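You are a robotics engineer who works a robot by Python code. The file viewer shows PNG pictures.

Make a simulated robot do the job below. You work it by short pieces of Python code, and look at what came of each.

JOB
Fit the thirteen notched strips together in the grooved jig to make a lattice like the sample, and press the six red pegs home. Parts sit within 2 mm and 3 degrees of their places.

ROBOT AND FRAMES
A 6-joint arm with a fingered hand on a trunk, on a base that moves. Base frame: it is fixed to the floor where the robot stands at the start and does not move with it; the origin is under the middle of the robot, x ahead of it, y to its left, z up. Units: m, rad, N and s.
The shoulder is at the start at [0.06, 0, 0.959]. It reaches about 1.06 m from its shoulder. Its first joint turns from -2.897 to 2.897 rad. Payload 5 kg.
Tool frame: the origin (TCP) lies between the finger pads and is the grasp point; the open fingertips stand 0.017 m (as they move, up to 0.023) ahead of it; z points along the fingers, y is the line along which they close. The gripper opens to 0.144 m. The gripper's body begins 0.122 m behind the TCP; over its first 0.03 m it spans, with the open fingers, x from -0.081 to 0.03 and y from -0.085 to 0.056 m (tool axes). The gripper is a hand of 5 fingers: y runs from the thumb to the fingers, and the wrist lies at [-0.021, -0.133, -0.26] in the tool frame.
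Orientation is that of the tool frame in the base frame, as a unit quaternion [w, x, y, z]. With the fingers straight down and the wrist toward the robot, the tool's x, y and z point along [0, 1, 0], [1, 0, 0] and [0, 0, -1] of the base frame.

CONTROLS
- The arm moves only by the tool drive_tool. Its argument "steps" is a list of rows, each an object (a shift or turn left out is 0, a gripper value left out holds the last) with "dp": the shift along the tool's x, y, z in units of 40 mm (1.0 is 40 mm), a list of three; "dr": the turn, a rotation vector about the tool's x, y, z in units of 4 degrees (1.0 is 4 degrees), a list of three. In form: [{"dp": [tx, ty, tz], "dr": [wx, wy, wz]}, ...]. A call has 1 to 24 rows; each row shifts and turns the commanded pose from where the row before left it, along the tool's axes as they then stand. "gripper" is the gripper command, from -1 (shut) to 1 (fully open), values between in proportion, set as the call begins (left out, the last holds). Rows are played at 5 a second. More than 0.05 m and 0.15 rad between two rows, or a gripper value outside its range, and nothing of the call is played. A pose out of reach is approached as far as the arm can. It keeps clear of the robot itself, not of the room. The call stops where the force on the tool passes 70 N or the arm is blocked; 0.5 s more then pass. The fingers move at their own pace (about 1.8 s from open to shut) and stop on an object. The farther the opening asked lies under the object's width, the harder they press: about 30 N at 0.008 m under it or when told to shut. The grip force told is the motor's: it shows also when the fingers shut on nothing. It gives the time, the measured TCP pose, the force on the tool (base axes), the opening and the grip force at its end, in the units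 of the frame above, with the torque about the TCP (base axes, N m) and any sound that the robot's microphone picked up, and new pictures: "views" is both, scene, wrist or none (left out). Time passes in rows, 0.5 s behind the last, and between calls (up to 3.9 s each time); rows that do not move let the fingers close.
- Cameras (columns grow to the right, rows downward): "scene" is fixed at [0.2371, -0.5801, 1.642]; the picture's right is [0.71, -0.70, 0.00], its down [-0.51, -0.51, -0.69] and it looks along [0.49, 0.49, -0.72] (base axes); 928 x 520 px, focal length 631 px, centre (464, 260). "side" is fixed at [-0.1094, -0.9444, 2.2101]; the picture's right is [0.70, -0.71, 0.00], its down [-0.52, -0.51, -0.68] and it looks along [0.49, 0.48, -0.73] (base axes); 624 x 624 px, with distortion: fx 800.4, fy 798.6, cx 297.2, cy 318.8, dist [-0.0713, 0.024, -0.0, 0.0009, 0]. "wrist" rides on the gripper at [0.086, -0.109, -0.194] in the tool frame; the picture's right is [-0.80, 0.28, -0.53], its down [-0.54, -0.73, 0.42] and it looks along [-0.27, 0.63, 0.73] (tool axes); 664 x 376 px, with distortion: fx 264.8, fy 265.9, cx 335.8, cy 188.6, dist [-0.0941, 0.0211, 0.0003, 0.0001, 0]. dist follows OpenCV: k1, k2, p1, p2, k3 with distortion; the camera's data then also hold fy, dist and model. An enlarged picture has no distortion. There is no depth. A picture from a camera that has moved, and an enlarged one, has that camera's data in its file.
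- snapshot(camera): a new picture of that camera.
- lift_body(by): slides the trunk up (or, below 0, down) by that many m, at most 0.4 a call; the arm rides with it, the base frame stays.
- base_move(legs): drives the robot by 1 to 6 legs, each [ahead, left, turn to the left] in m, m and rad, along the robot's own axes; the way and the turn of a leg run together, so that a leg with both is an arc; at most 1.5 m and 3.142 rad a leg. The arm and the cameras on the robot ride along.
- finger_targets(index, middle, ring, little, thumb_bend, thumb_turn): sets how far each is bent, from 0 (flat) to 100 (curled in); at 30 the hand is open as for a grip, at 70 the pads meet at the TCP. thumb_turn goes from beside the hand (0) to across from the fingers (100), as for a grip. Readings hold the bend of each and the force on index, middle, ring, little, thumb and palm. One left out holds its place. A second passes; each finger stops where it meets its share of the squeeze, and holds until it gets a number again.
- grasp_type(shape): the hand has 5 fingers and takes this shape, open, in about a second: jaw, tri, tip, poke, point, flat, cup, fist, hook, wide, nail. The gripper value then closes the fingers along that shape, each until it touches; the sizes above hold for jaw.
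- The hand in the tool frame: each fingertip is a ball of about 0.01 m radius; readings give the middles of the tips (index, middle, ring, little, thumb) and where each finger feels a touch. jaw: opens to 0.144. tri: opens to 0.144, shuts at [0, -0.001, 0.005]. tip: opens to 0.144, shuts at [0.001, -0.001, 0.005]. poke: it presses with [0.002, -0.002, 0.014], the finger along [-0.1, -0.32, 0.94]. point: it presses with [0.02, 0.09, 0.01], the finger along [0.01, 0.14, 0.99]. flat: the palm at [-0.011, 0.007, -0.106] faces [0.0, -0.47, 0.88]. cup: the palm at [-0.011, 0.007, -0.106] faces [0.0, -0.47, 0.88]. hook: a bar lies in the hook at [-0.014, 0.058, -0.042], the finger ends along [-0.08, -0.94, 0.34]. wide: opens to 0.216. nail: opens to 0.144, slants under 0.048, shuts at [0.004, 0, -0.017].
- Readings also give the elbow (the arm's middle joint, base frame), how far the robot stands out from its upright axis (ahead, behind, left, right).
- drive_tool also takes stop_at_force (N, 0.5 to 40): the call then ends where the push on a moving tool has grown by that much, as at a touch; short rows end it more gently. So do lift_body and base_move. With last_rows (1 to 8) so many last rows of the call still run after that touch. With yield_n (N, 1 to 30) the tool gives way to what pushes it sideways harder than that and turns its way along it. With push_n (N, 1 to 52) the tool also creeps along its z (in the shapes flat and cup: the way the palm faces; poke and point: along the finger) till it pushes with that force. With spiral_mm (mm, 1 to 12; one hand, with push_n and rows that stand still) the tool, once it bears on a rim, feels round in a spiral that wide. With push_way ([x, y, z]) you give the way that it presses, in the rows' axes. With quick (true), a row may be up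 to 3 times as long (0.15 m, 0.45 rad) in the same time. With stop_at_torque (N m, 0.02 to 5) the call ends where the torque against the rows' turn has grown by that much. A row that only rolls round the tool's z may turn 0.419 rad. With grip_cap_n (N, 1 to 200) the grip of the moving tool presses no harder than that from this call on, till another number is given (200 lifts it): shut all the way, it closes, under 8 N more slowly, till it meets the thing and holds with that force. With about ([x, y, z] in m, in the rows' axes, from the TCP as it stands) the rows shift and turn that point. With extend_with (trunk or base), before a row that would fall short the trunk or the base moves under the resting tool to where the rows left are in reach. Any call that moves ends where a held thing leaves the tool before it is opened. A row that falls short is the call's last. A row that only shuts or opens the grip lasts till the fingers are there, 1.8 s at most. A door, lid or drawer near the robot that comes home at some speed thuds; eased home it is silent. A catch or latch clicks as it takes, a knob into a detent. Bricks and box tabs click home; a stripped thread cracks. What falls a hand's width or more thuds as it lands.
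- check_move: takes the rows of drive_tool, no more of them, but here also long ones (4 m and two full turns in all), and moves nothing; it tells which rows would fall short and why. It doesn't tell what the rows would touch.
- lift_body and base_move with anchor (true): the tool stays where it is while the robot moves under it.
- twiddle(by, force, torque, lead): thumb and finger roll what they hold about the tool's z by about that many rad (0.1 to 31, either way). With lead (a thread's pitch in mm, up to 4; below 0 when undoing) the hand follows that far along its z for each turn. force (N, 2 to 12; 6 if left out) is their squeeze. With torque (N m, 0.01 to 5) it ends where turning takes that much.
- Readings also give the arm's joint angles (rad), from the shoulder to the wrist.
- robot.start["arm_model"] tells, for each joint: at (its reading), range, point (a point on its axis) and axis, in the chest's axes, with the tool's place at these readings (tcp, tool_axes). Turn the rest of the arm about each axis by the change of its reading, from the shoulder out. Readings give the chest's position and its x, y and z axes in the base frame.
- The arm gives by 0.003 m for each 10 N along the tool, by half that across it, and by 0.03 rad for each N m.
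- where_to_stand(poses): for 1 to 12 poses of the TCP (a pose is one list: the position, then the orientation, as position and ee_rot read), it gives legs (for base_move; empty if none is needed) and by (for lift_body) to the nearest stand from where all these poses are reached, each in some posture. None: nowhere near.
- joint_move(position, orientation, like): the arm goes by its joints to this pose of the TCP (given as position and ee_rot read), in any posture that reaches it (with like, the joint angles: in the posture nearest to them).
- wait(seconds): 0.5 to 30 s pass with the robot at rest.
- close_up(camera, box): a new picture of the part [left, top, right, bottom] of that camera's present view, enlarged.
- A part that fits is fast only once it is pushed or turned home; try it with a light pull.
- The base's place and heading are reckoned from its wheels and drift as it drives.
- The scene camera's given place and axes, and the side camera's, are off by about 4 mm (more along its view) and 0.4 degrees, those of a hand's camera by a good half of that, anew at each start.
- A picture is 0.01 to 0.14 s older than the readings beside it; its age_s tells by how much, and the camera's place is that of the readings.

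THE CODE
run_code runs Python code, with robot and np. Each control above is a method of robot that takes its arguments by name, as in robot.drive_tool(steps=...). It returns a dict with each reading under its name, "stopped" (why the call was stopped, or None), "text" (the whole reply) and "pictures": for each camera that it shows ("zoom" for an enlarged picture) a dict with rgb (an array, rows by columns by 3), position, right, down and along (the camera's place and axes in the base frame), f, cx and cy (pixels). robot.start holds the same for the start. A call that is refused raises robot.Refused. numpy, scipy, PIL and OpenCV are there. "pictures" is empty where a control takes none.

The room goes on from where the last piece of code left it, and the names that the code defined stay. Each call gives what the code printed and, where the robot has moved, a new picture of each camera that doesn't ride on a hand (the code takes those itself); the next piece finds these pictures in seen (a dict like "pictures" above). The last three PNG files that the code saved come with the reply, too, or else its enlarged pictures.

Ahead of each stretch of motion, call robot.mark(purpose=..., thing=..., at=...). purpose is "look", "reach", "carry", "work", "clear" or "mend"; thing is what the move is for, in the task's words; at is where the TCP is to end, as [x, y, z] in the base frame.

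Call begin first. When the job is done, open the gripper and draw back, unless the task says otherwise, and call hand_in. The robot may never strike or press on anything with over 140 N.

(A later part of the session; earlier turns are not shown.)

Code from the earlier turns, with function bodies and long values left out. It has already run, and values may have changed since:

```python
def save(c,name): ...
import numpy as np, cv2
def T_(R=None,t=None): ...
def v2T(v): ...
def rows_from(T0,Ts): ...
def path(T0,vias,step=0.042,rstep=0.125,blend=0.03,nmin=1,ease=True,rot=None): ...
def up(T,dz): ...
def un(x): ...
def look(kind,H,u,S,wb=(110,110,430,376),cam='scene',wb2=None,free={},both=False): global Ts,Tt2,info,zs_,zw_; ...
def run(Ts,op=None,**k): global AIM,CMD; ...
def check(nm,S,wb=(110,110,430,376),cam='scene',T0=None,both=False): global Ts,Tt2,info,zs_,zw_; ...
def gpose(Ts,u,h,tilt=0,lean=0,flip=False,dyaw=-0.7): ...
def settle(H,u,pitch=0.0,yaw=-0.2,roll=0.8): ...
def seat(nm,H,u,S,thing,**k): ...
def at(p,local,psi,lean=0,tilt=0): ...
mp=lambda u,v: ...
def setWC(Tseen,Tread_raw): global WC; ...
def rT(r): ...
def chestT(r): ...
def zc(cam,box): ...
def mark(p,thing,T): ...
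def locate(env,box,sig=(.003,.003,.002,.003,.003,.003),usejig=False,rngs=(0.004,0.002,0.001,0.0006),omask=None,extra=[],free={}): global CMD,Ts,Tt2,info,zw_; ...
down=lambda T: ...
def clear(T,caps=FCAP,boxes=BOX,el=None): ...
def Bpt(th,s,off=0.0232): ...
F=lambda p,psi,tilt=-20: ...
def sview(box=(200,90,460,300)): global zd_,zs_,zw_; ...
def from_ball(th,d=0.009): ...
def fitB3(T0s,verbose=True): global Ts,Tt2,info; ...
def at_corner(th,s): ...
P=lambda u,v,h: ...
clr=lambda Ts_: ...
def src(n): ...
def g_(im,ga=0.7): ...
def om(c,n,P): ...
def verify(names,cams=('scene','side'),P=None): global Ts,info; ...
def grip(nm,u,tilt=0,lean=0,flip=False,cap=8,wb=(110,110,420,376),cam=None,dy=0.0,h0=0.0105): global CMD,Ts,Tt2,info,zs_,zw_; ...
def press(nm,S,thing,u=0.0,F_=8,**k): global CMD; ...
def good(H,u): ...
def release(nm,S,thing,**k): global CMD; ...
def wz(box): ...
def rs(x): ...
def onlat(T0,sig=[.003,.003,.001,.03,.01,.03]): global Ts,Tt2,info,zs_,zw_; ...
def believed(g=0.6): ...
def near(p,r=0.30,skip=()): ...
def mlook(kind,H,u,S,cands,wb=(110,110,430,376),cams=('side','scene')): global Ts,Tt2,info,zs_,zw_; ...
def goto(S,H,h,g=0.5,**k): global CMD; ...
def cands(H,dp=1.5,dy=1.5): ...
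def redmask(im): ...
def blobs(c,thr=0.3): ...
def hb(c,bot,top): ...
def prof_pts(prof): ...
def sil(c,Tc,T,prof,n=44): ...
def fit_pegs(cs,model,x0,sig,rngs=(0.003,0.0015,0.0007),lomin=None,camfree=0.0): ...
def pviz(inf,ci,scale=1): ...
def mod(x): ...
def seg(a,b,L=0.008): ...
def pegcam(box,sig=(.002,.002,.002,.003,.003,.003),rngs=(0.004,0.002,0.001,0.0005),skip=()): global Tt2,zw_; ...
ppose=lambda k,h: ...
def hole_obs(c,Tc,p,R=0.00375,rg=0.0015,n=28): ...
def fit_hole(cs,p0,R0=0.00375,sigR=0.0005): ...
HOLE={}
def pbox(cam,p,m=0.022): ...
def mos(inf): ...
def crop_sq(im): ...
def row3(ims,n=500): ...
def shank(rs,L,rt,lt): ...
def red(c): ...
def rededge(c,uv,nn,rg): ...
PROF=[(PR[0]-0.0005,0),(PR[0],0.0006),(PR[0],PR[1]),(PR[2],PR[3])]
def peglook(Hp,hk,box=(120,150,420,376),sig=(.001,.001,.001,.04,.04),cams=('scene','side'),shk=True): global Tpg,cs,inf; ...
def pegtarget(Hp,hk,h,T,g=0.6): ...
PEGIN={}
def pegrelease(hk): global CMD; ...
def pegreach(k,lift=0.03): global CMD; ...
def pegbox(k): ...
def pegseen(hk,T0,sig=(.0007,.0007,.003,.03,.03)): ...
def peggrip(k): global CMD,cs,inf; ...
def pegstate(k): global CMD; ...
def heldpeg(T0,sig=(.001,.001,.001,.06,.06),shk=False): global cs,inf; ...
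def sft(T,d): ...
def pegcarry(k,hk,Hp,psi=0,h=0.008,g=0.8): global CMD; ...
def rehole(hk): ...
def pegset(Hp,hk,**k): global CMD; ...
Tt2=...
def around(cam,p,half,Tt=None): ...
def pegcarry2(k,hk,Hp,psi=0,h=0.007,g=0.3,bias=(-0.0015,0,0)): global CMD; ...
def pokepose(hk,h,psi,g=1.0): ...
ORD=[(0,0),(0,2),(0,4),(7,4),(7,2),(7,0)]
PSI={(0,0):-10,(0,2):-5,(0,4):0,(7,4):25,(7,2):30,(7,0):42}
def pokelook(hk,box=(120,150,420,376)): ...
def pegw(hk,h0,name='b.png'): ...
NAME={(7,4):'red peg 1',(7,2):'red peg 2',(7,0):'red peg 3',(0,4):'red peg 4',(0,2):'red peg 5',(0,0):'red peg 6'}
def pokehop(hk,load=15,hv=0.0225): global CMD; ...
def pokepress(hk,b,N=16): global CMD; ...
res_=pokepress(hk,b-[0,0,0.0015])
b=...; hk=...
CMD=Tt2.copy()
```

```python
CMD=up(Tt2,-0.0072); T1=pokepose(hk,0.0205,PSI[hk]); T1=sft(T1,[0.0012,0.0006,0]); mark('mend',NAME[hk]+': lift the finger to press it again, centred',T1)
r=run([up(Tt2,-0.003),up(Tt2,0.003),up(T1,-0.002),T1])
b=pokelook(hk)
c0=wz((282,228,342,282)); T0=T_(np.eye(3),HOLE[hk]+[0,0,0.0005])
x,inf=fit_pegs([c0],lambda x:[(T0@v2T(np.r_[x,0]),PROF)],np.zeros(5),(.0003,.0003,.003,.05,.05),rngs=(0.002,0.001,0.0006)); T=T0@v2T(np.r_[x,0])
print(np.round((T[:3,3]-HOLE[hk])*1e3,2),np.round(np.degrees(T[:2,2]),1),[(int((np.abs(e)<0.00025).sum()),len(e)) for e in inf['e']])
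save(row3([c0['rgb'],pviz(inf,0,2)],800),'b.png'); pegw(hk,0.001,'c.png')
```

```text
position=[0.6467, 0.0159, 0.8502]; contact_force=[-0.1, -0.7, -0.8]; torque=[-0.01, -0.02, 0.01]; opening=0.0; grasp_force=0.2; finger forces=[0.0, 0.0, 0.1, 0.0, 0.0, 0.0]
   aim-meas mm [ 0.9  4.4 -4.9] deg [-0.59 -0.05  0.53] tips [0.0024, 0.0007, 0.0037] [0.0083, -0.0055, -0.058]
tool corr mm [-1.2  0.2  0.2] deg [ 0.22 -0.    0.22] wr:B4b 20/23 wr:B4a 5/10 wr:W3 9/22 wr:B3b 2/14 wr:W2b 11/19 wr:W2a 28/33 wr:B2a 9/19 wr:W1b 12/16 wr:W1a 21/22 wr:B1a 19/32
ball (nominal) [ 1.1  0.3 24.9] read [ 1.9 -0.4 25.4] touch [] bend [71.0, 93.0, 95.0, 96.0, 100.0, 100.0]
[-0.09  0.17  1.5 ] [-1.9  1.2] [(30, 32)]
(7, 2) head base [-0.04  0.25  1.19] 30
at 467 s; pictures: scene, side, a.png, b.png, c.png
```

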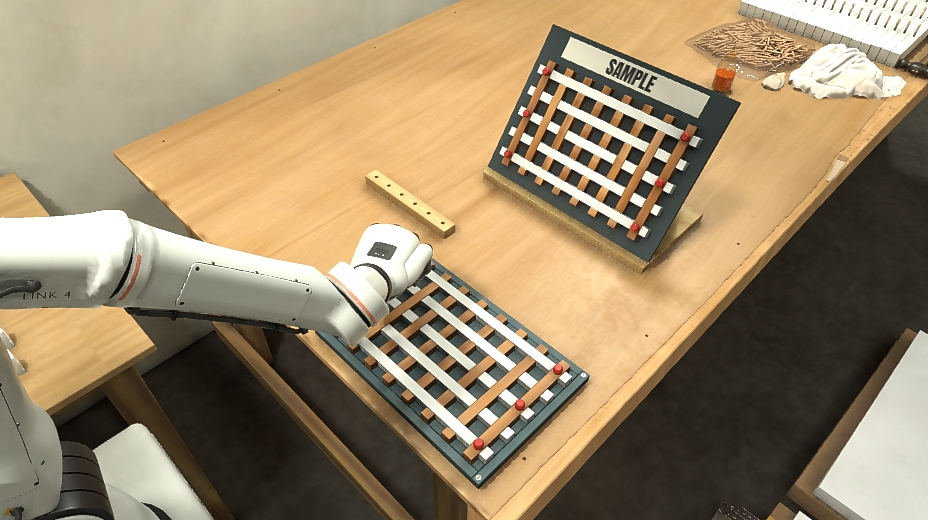

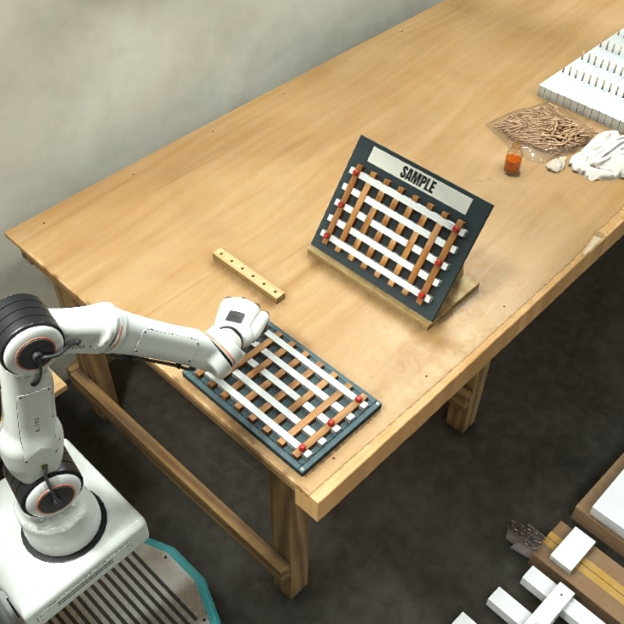

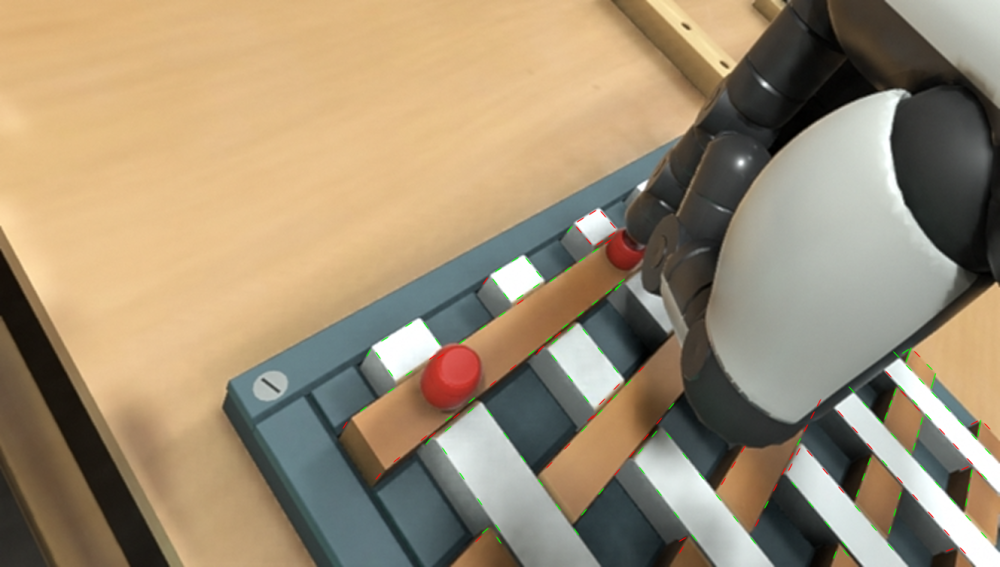

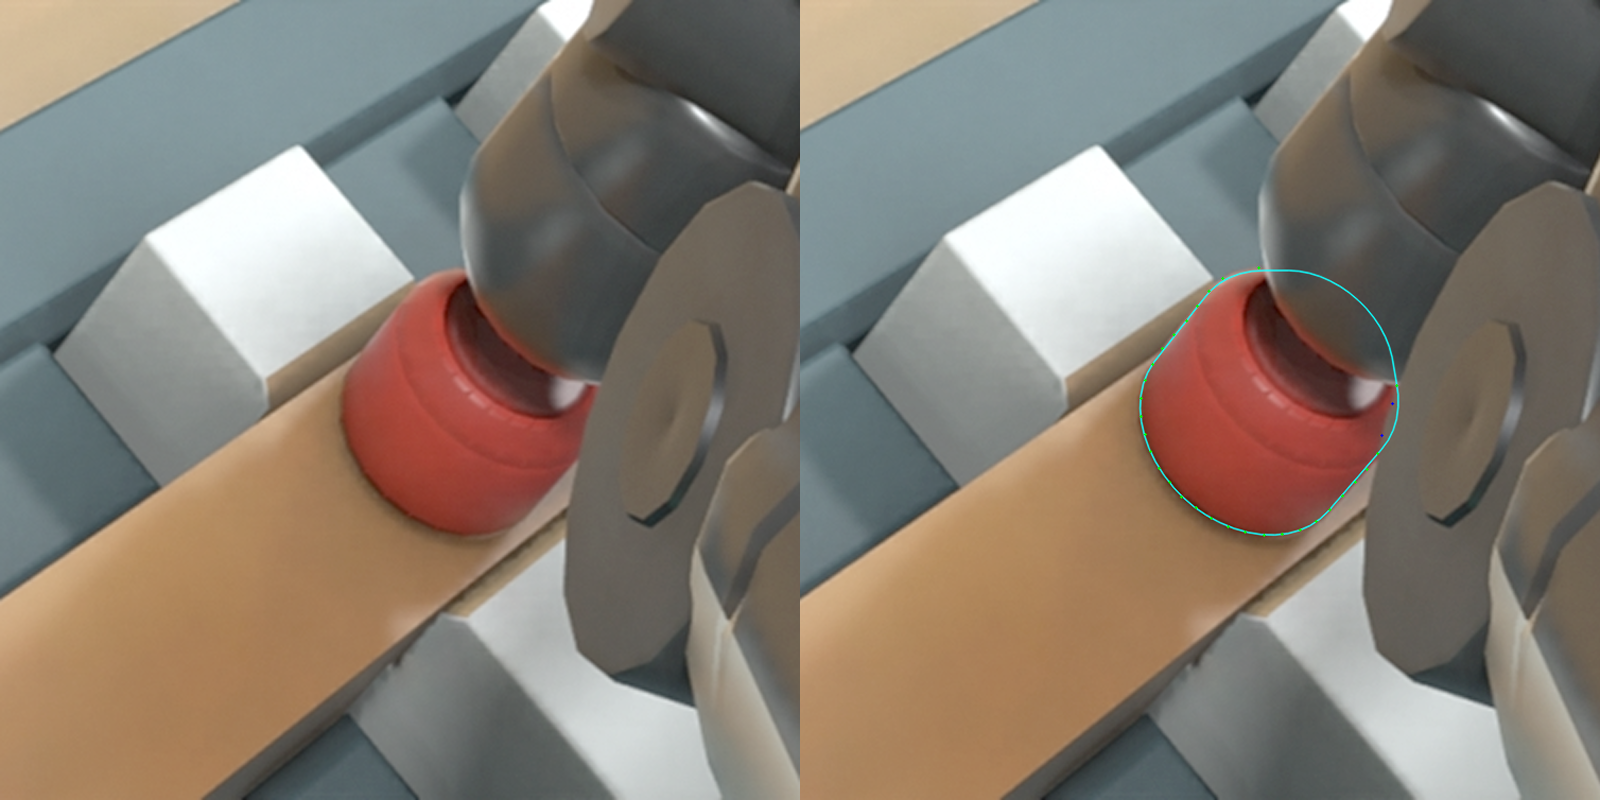

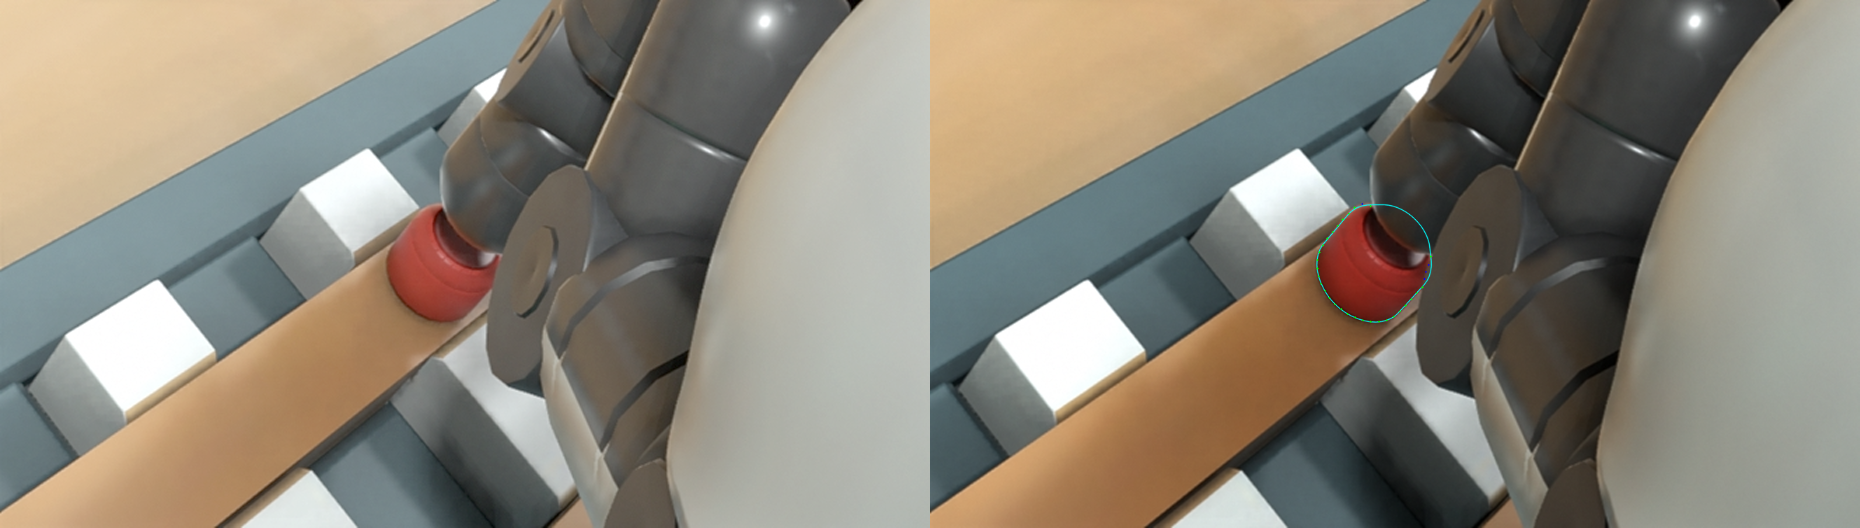

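```python
CMD=Tt2.copy(); mark('work',NAME[hk]+': press it home',pokepose(hk,0.0105,PSI[hk]))
r=run([sft(CMD,[0.0004,0.0002,-d_]) for d_ in (0.001,0.003,0.004,0.005,0.005,0.005,0.005)],push_n=22,push_way=down(CMD))
pokelook(hk); T=pegw(hk,0.001)
```

```text
position=[0.6479, 0.0163, 0.8438]; contact_force=[-2.4, 0.2, 21.8]; torque=[0.12, 0.02, 0.03]; opening=0.0; grasp_force=0.1; finger forces=[23.6, 0.0, 0.1, 0.1, 0.0, 0.0]
    mean force : [-1.52, 0.79, 22.25]
    touch : [[0.0026, -0.0004, 0.0103], None, None, None, None]
   aim-meas mm [ 0.5  2.3 -1.2] deg [0.93 0.02 0.02] tips [0.0024, 0.0007, 0.0037] [0.0083, -0.0055, -0.058]
tool corr mm [ 0.2  1.  -0. ] deg [ 0.21 -0.02  0.22] wr:B4b 18/23 wr:B4a 5/8 wr:W3 12/21 wr:B3b 4/14 wr:W2b 11/19 wr:W2a 30/33 wr:B2a 6/17 wr:W1b 9/14 wr:W1a 22/23 wr:B1a 17/28
ball (nominal) [ 2.1  0.4 17.6] read [ 2.9 -0.3 18.1] touch [[3.4, 1.0, 11.6]] bend [71.0, 93.0, 95.0, 96.0, 100.0, 100.0]
(7, 2) head base [-0.01  0.1   0.85] 22
at 469 s; pictures: scene, side, a.png, b.png
```

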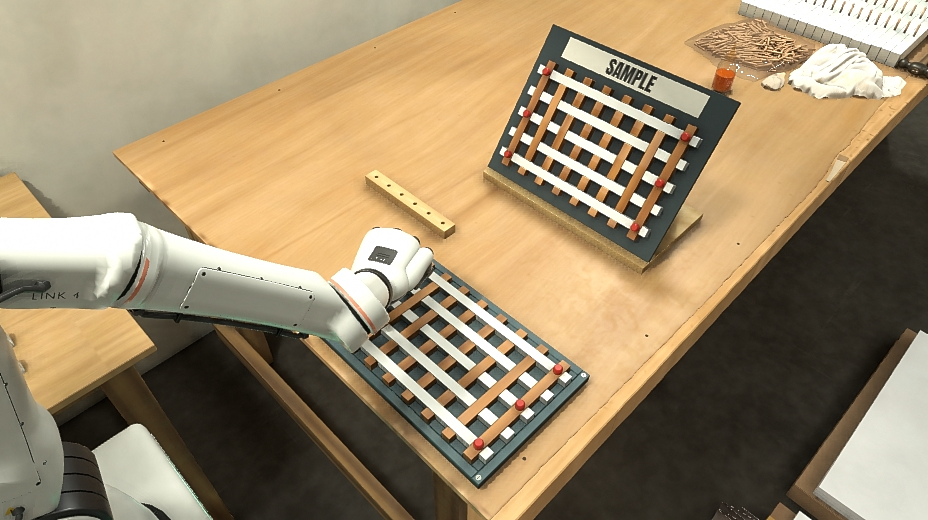

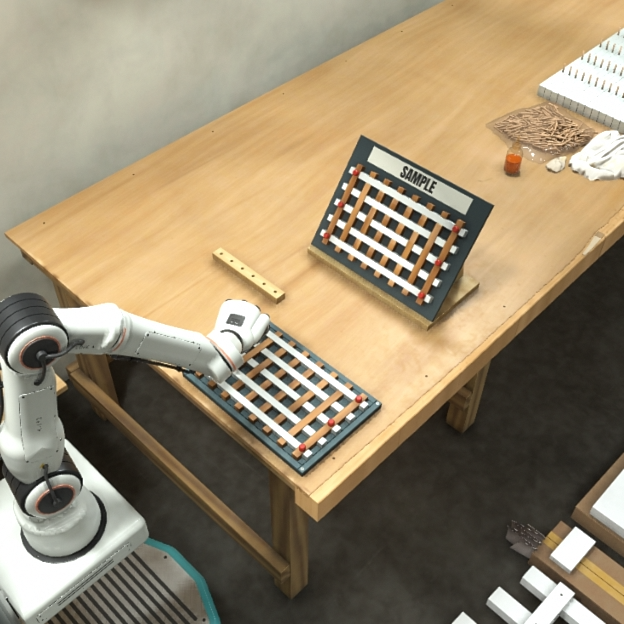

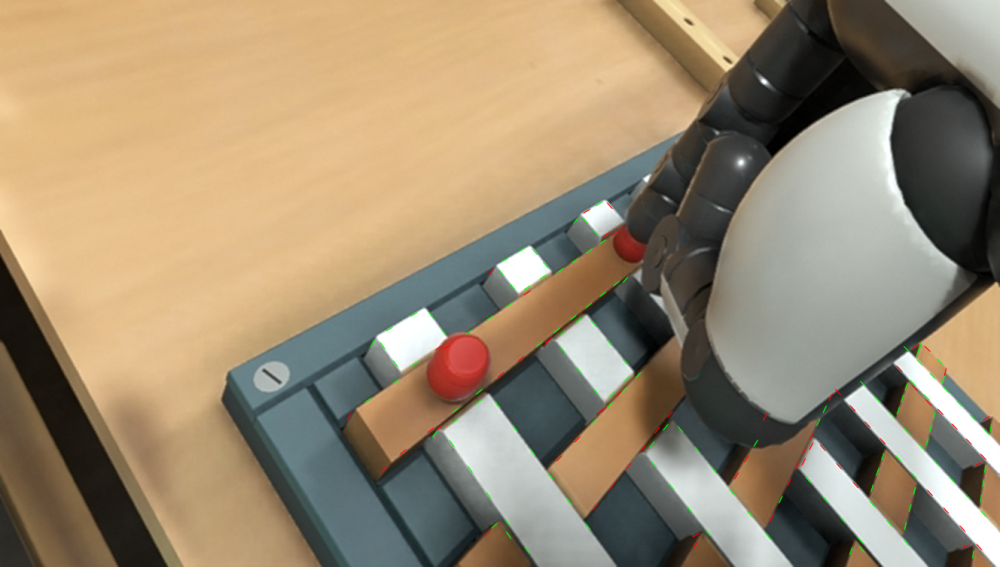

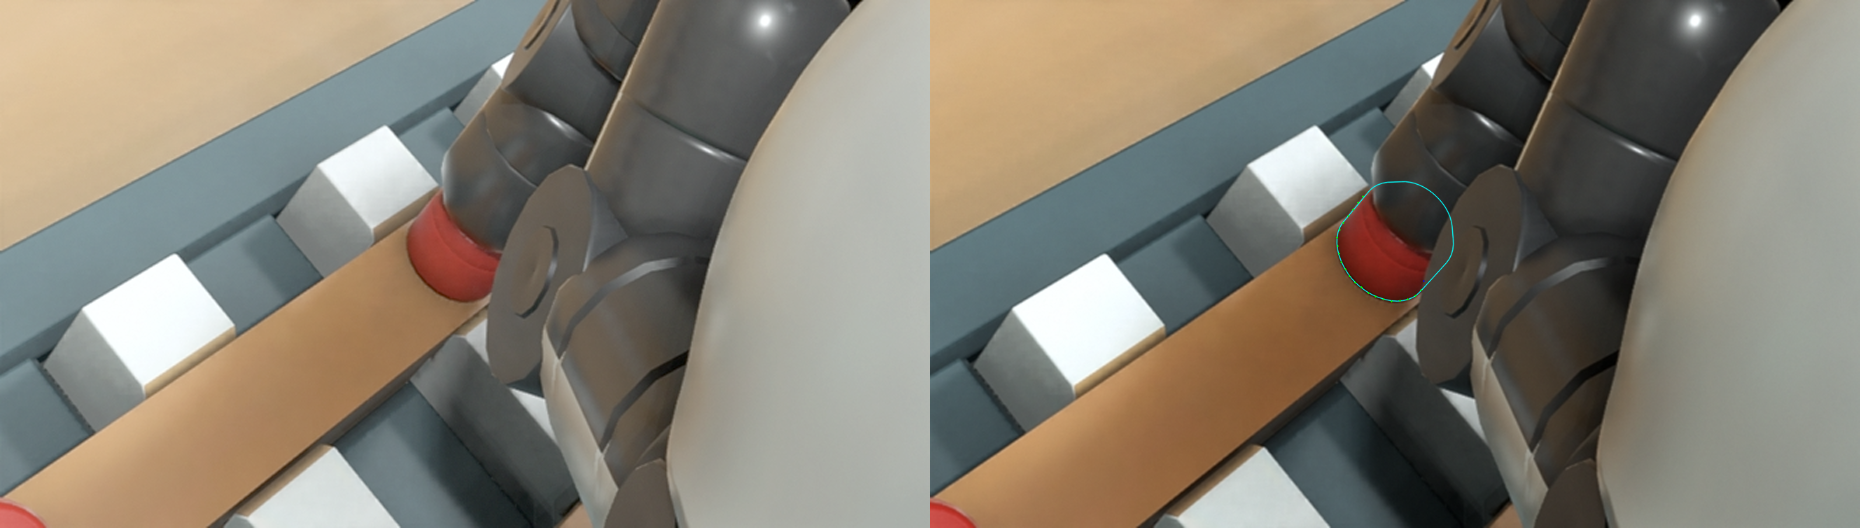

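```python
CMD=Tt2.copy()
r=run([sft(CMD,[-0.0008*f,0,-0.001*f]) for f in (0.6,1,1,1,1,1,1)],push_n=34,push_way=down(CMD))
pokelook(hk); T=pegw(hk,0.001)
```

```text
position=[0.6479, 0.0162, 0.8435]; contact_force=[-4.3, -0.1, 34.6]; torque=[0.18, 0.08, 0.02]; opening=0.0; grasp_force=0.0; finger forces=[34.2, 0.0, 0.0, 0.0, 0.1, 0.0]
    mean force : [-3.47, -0.43, 33.97]
    touch : [[0.003, -0.0015, 0.0093], None, None, None, None]
   aim-meas mm [0.3 1.  1.6] deg [ 0.74 -0.07  0.05] tips [0.0024, 0.0007, 0.0037] [0.0083, -0.0055, -0.058]
tool corr mm [-0.5  0.7  1.5] deg [ 0.18 -0.07  0.19] wr:B4b 17/23 wr:B4a 5/9 wr:W3 11/21 wr:B3b 3/13 wr:W2b 12/19 wr:W2a 30/33 wr:B2a 6/17 wr:W1b 13/14 wr:W1a 21/23 wr:B1a 17/28
ball (nominal) [ 2.2  0.3 17.3] read [ 2.9 -0.4 17.8] touch [[2.1, 0.5, 11.9]] bend [71.0, 93.0, 95.0, 96.0, 100.0, 100.0]
(7, 2) head base [-0.02  0.12  0.81] 22
at 470 s; pictures: scene, side, a.png, b.png
```

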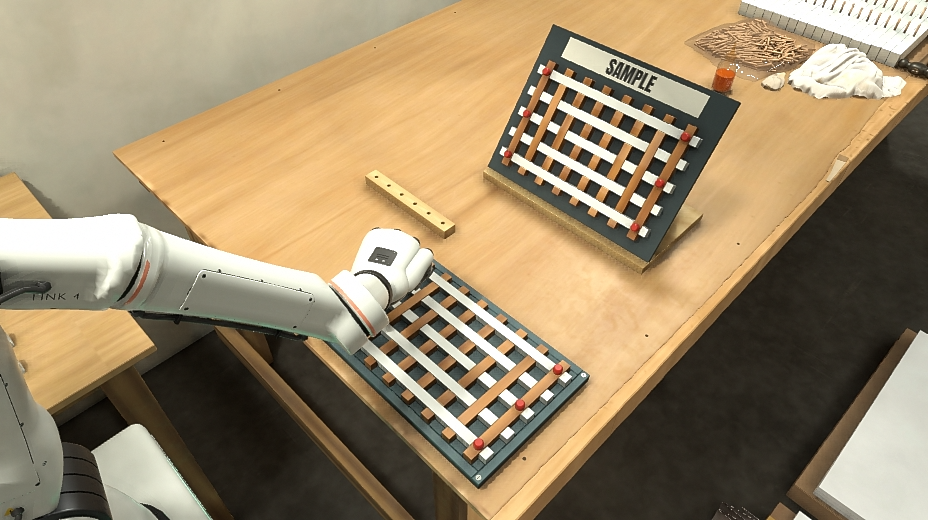

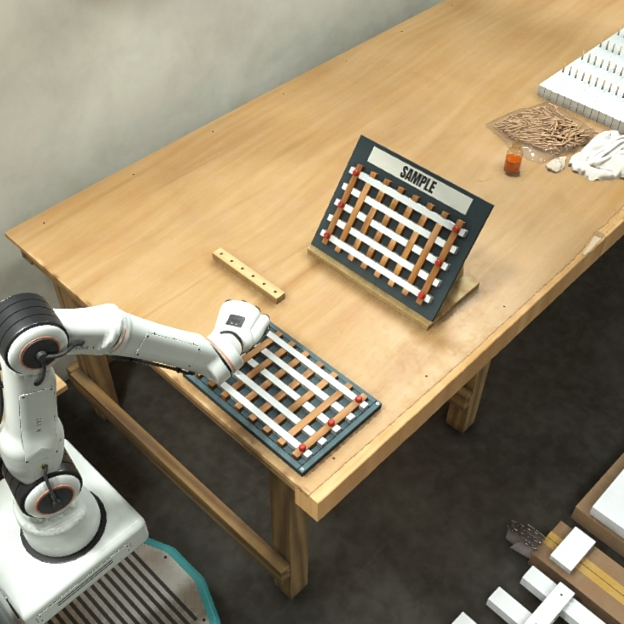

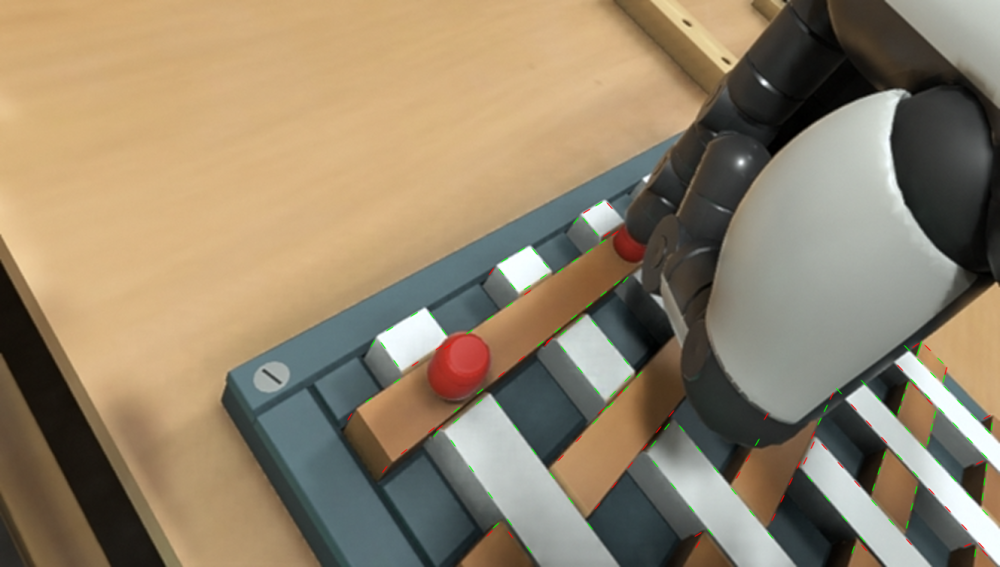

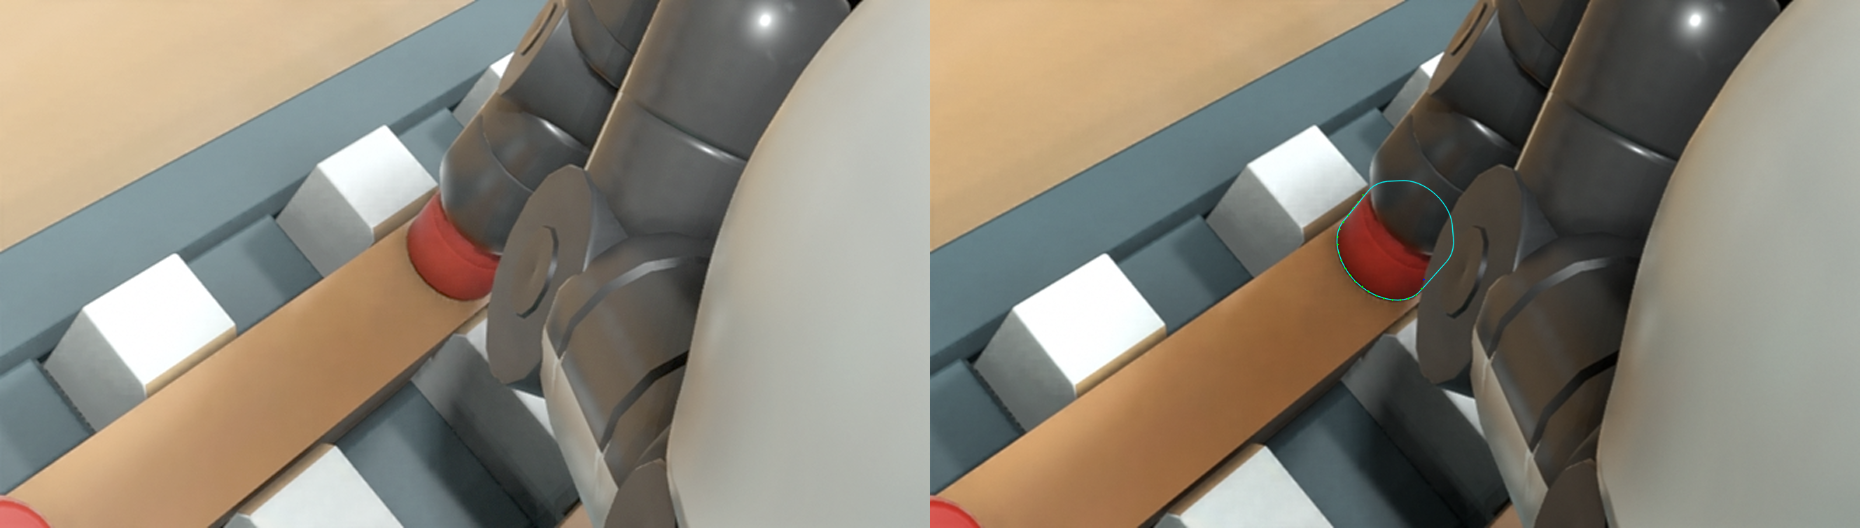

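```python
hk=(7,0); b=pokehop(hk,load=58,hv=0.0235); T=pegw(hk,0.006,'c.png')
```

```text
position=[0.5586, 0.0163, 0.8613]; contact_force=[-0.1, 0.0, 0.3]; torque=[0.01, 0.05, -0.03]; opening=0.0; grasp_force=0.0; finger forces=[0.0, 0.0, 0.0, 0.0, 0.0, 0.0]
   aim-meas mm [-1.2  0.9  2.3] deg [-0.6   0.17  0.15] tips [0.0039, 0.0002, 0.0044] [0.0083, -0.0055, -0.058]
tool corr mm [0.1 0.7 0.1] deg [-0.07  0.12  0.04] wr:B4b 26/35 wr:B4a 2/3 wr:W3 12/19 wr:B3b 6/24 wr:W2b 8/17 wr:W2a 13/14 wr:B2a 6/9 wr:W1b 11/12 wr:W1a 25/26 wr:B1a 2/9
ball (nominal) [-0.7  0.7 35. ] read [-1.1  1.2 34.9] touch [] bend [71.0, 93.0, 95.0, 96.0, 100.0, 100.0]
(7, 0) head base [ 0.18 -0.37  7.13] 28
at 472 s; pictures: scene, side, a.png, c.png
```

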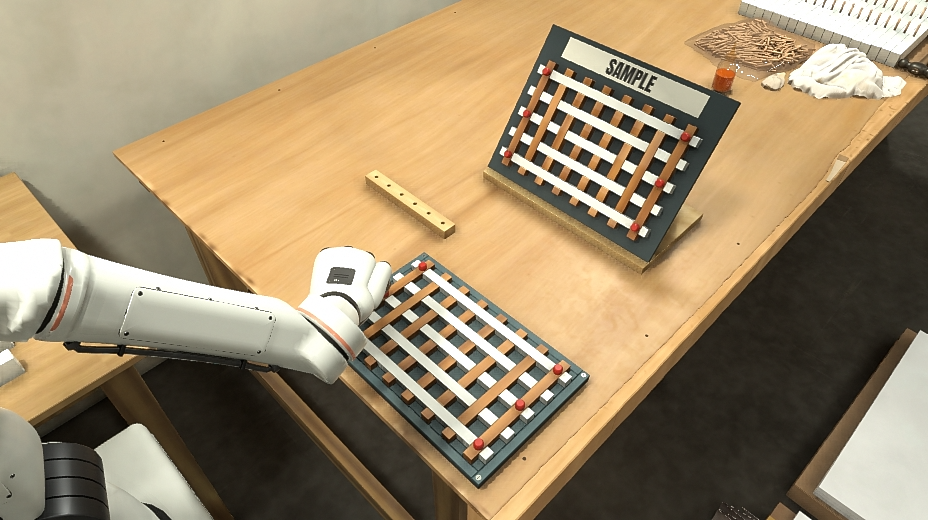

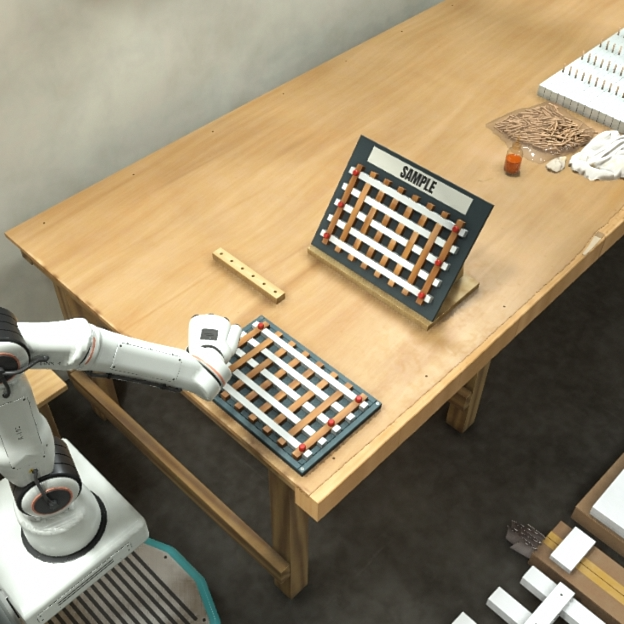

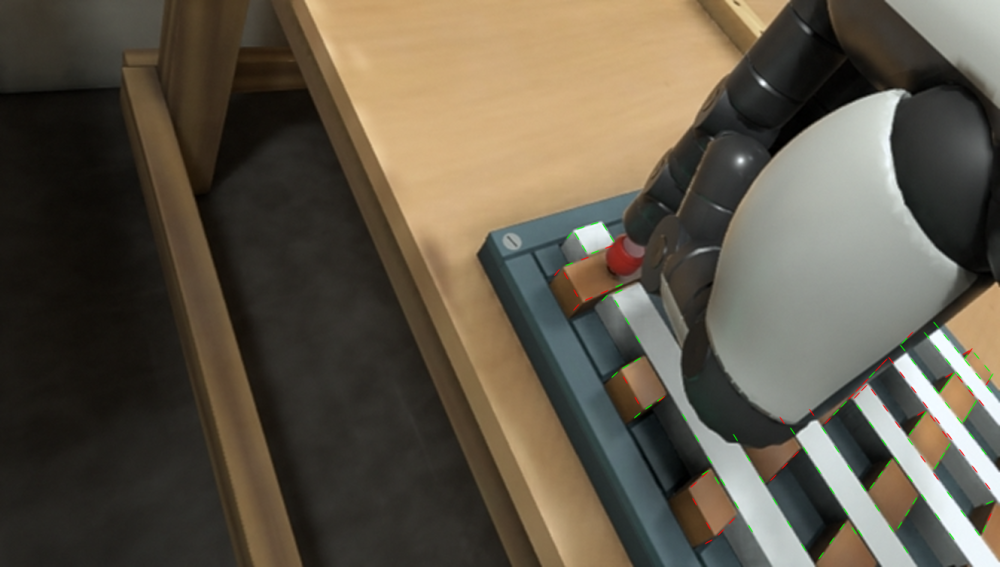

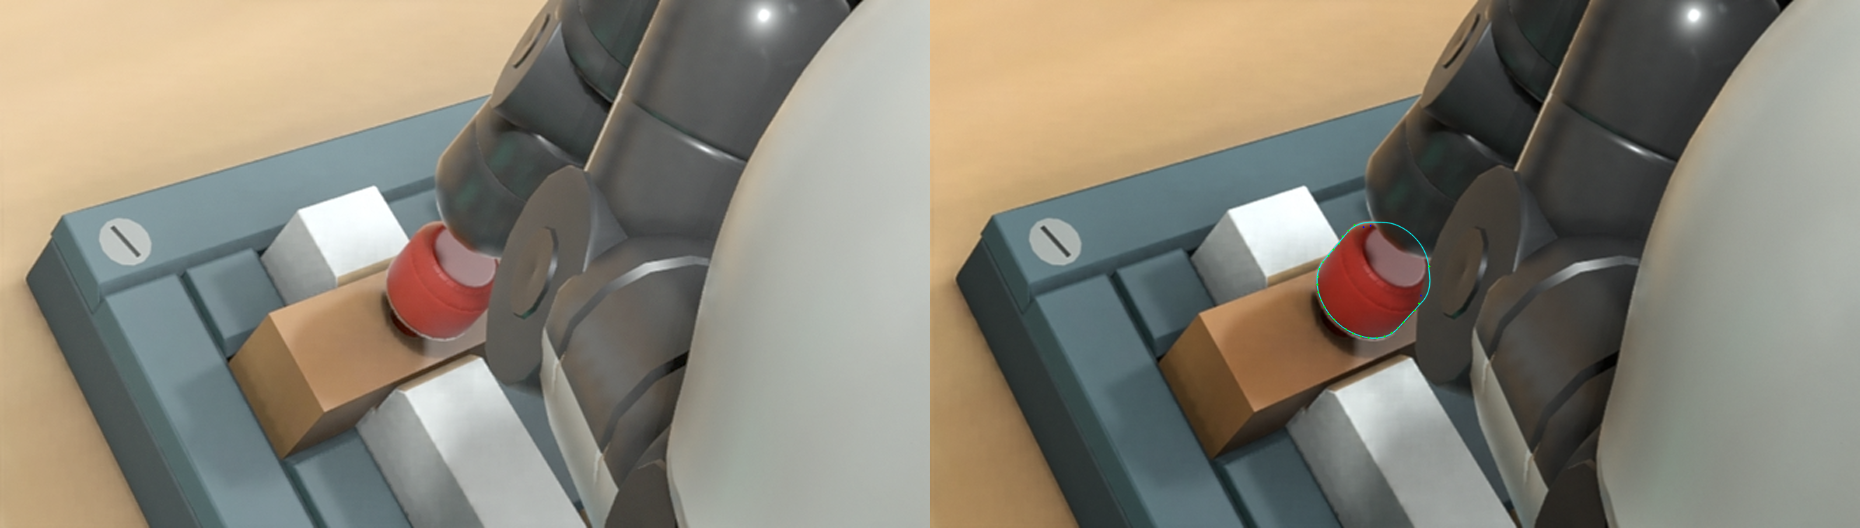

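```python
res_=pokepress(hk,b-[0.0016,0.0003,0.0005],N=18); print(res_)
```

```text
position=[0.5588, 0.0169, 0.8443]; contact_force=[-3.7, 0.1, 16.5]; torque=[0.09, 0.06, 0.03]; opening=0.0; grasp_force=0.0; finger forces=[17.1, 0.0, 0.0, 0.0, 0.0, 0.0]
    mean force : [-2.91, 1.06, 19.26]
    touch : [[0.0015, -0.0011, 0.0112], None, None, None, None]
    heard : snap
   aim-meas mm [-1.5  3.2 -2.6] deg [ 0.38 -0.15  0.09] tips [0.0019, 0.0002, 0.0033] [0.0083, -0.0055, -0.058]
tool corr mm [-0.5 -0.8  0.3] deg [-0.    0.08  0.07] wr:B4b 20/24 wr:W3 9/17 wr:B3b 8/22 wr:W2b 7/12 wr:W2a 15/15 wr:B2a 1/2 wr:W1b 6/6 wr:W1a 17/18 wr:B1a 1/7
ball (nominal) [ 1.2 -0.2 18.5] read [ 2.  -1.4 19.2] touch [[2.7, -0.2, 11.3]] bend [71.0, 93.0, 95.0, 96.0, 100.0, 100.0]
(7, 0) head base [ 0.19 -0.4   0.81] 21
('snap', np.float64(0.0008097278448934153))
at 474 s; pictures: scene, side, a.png, b.png
```

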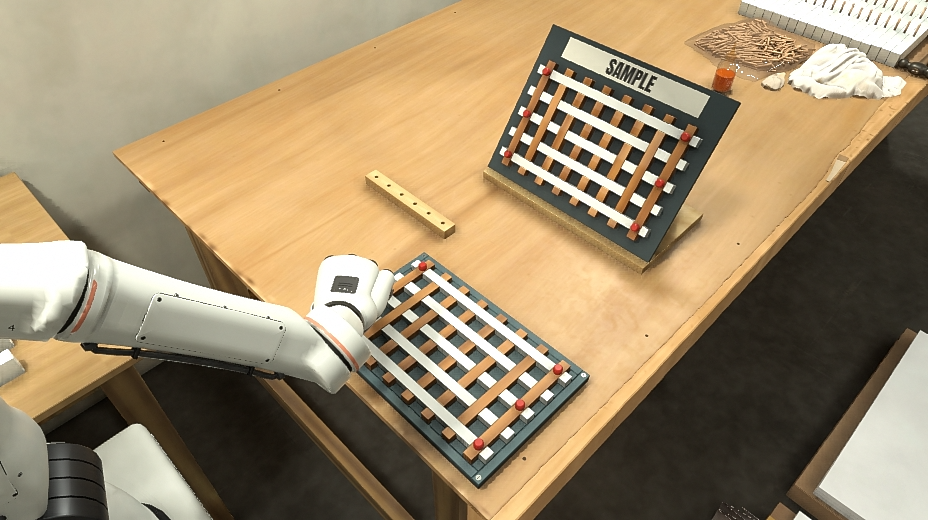

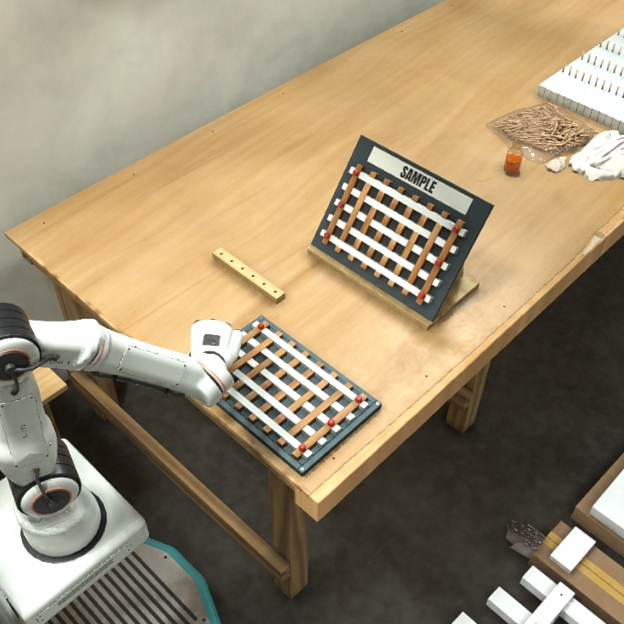

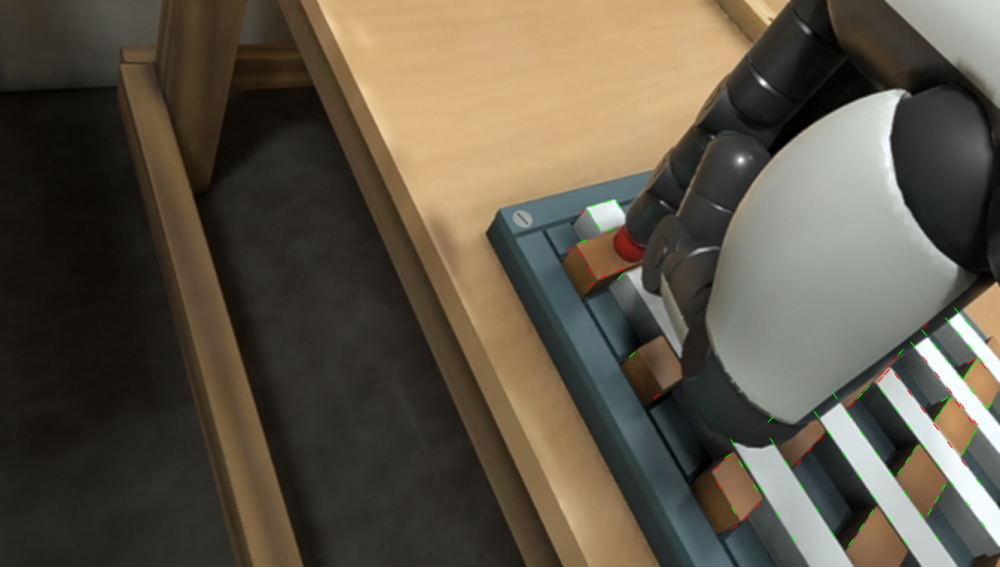

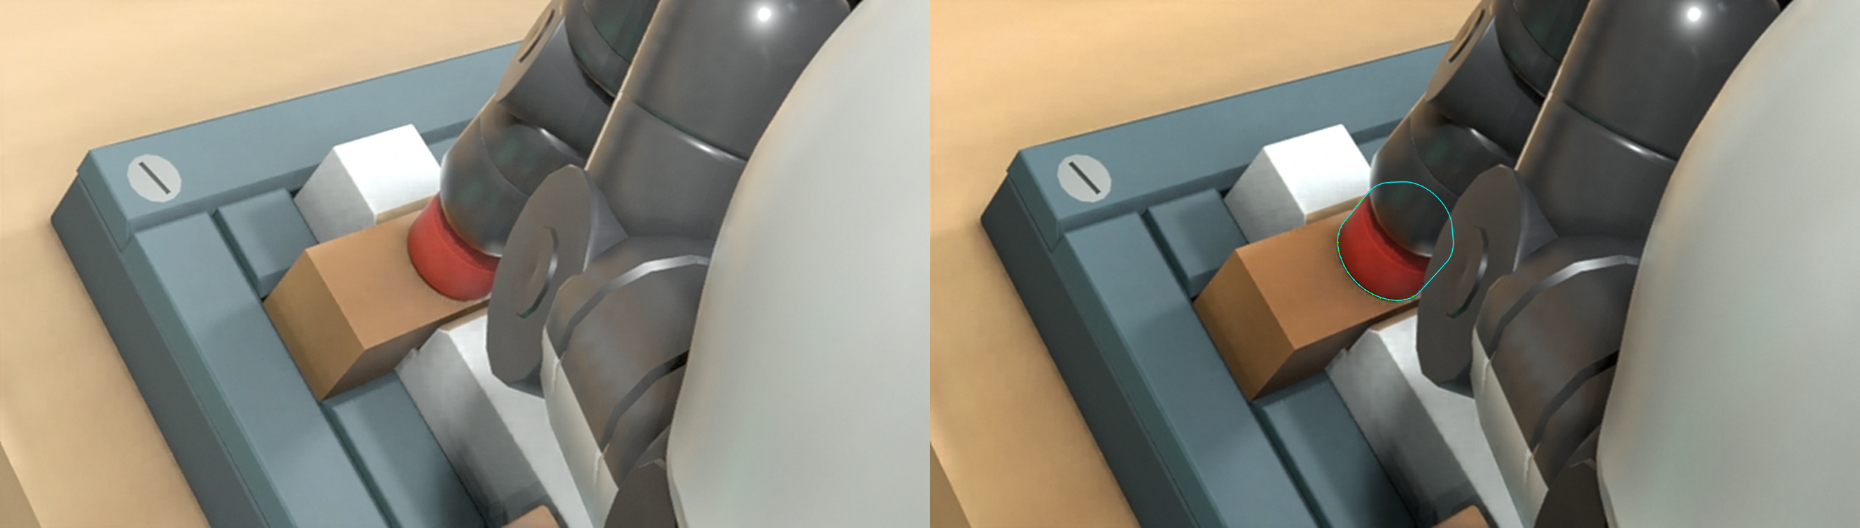

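```python
T1=sft(pokepose(hk,0.14,45,0.6),[0.03,0.11,0])
CMD=up(Tt2,-0.0095); Ts=path(CMD,[up(Tt2,0.01),up(Tt2,0.04),T1],blend=0.02,step=0.036)
tx=robot.check_move(steps=rows_from(CMD,Ts))['text']; print(tx[:200])
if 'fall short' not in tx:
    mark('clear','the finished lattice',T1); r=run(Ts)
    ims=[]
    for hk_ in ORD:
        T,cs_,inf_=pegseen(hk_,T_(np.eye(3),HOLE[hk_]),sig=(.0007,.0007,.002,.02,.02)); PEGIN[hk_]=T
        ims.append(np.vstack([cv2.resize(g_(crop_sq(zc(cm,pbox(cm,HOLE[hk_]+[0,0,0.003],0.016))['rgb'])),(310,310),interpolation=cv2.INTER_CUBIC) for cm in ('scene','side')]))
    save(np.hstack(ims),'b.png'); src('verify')
```

```text
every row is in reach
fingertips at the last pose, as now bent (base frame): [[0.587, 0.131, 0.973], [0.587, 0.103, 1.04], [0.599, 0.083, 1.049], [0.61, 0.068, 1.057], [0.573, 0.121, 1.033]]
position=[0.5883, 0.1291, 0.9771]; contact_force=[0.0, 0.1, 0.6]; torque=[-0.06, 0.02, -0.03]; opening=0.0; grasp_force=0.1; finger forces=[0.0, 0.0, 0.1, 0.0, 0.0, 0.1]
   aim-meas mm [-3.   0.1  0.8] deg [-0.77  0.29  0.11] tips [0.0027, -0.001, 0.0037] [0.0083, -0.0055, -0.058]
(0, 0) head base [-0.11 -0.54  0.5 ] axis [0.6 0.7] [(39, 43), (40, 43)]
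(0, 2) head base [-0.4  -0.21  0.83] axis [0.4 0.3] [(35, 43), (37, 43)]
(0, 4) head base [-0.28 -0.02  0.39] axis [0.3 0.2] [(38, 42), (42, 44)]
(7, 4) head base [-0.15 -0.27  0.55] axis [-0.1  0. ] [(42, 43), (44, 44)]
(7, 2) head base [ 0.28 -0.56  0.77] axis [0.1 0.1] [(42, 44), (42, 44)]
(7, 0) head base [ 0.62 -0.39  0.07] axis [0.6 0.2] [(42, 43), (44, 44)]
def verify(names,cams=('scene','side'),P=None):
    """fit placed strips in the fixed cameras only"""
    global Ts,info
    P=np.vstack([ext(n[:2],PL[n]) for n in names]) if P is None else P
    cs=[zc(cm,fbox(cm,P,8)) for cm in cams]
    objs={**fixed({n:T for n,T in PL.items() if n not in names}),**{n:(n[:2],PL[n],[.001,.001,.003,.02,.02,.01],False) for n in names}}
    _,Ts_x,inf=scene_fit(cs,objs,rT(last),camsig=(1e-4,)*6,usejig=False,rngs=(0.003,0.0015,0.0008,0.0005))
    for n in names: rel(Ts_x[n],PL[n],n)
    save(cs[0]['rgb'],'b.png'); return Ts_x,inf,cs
at 476 s; pictures: scene, side, b.png
```

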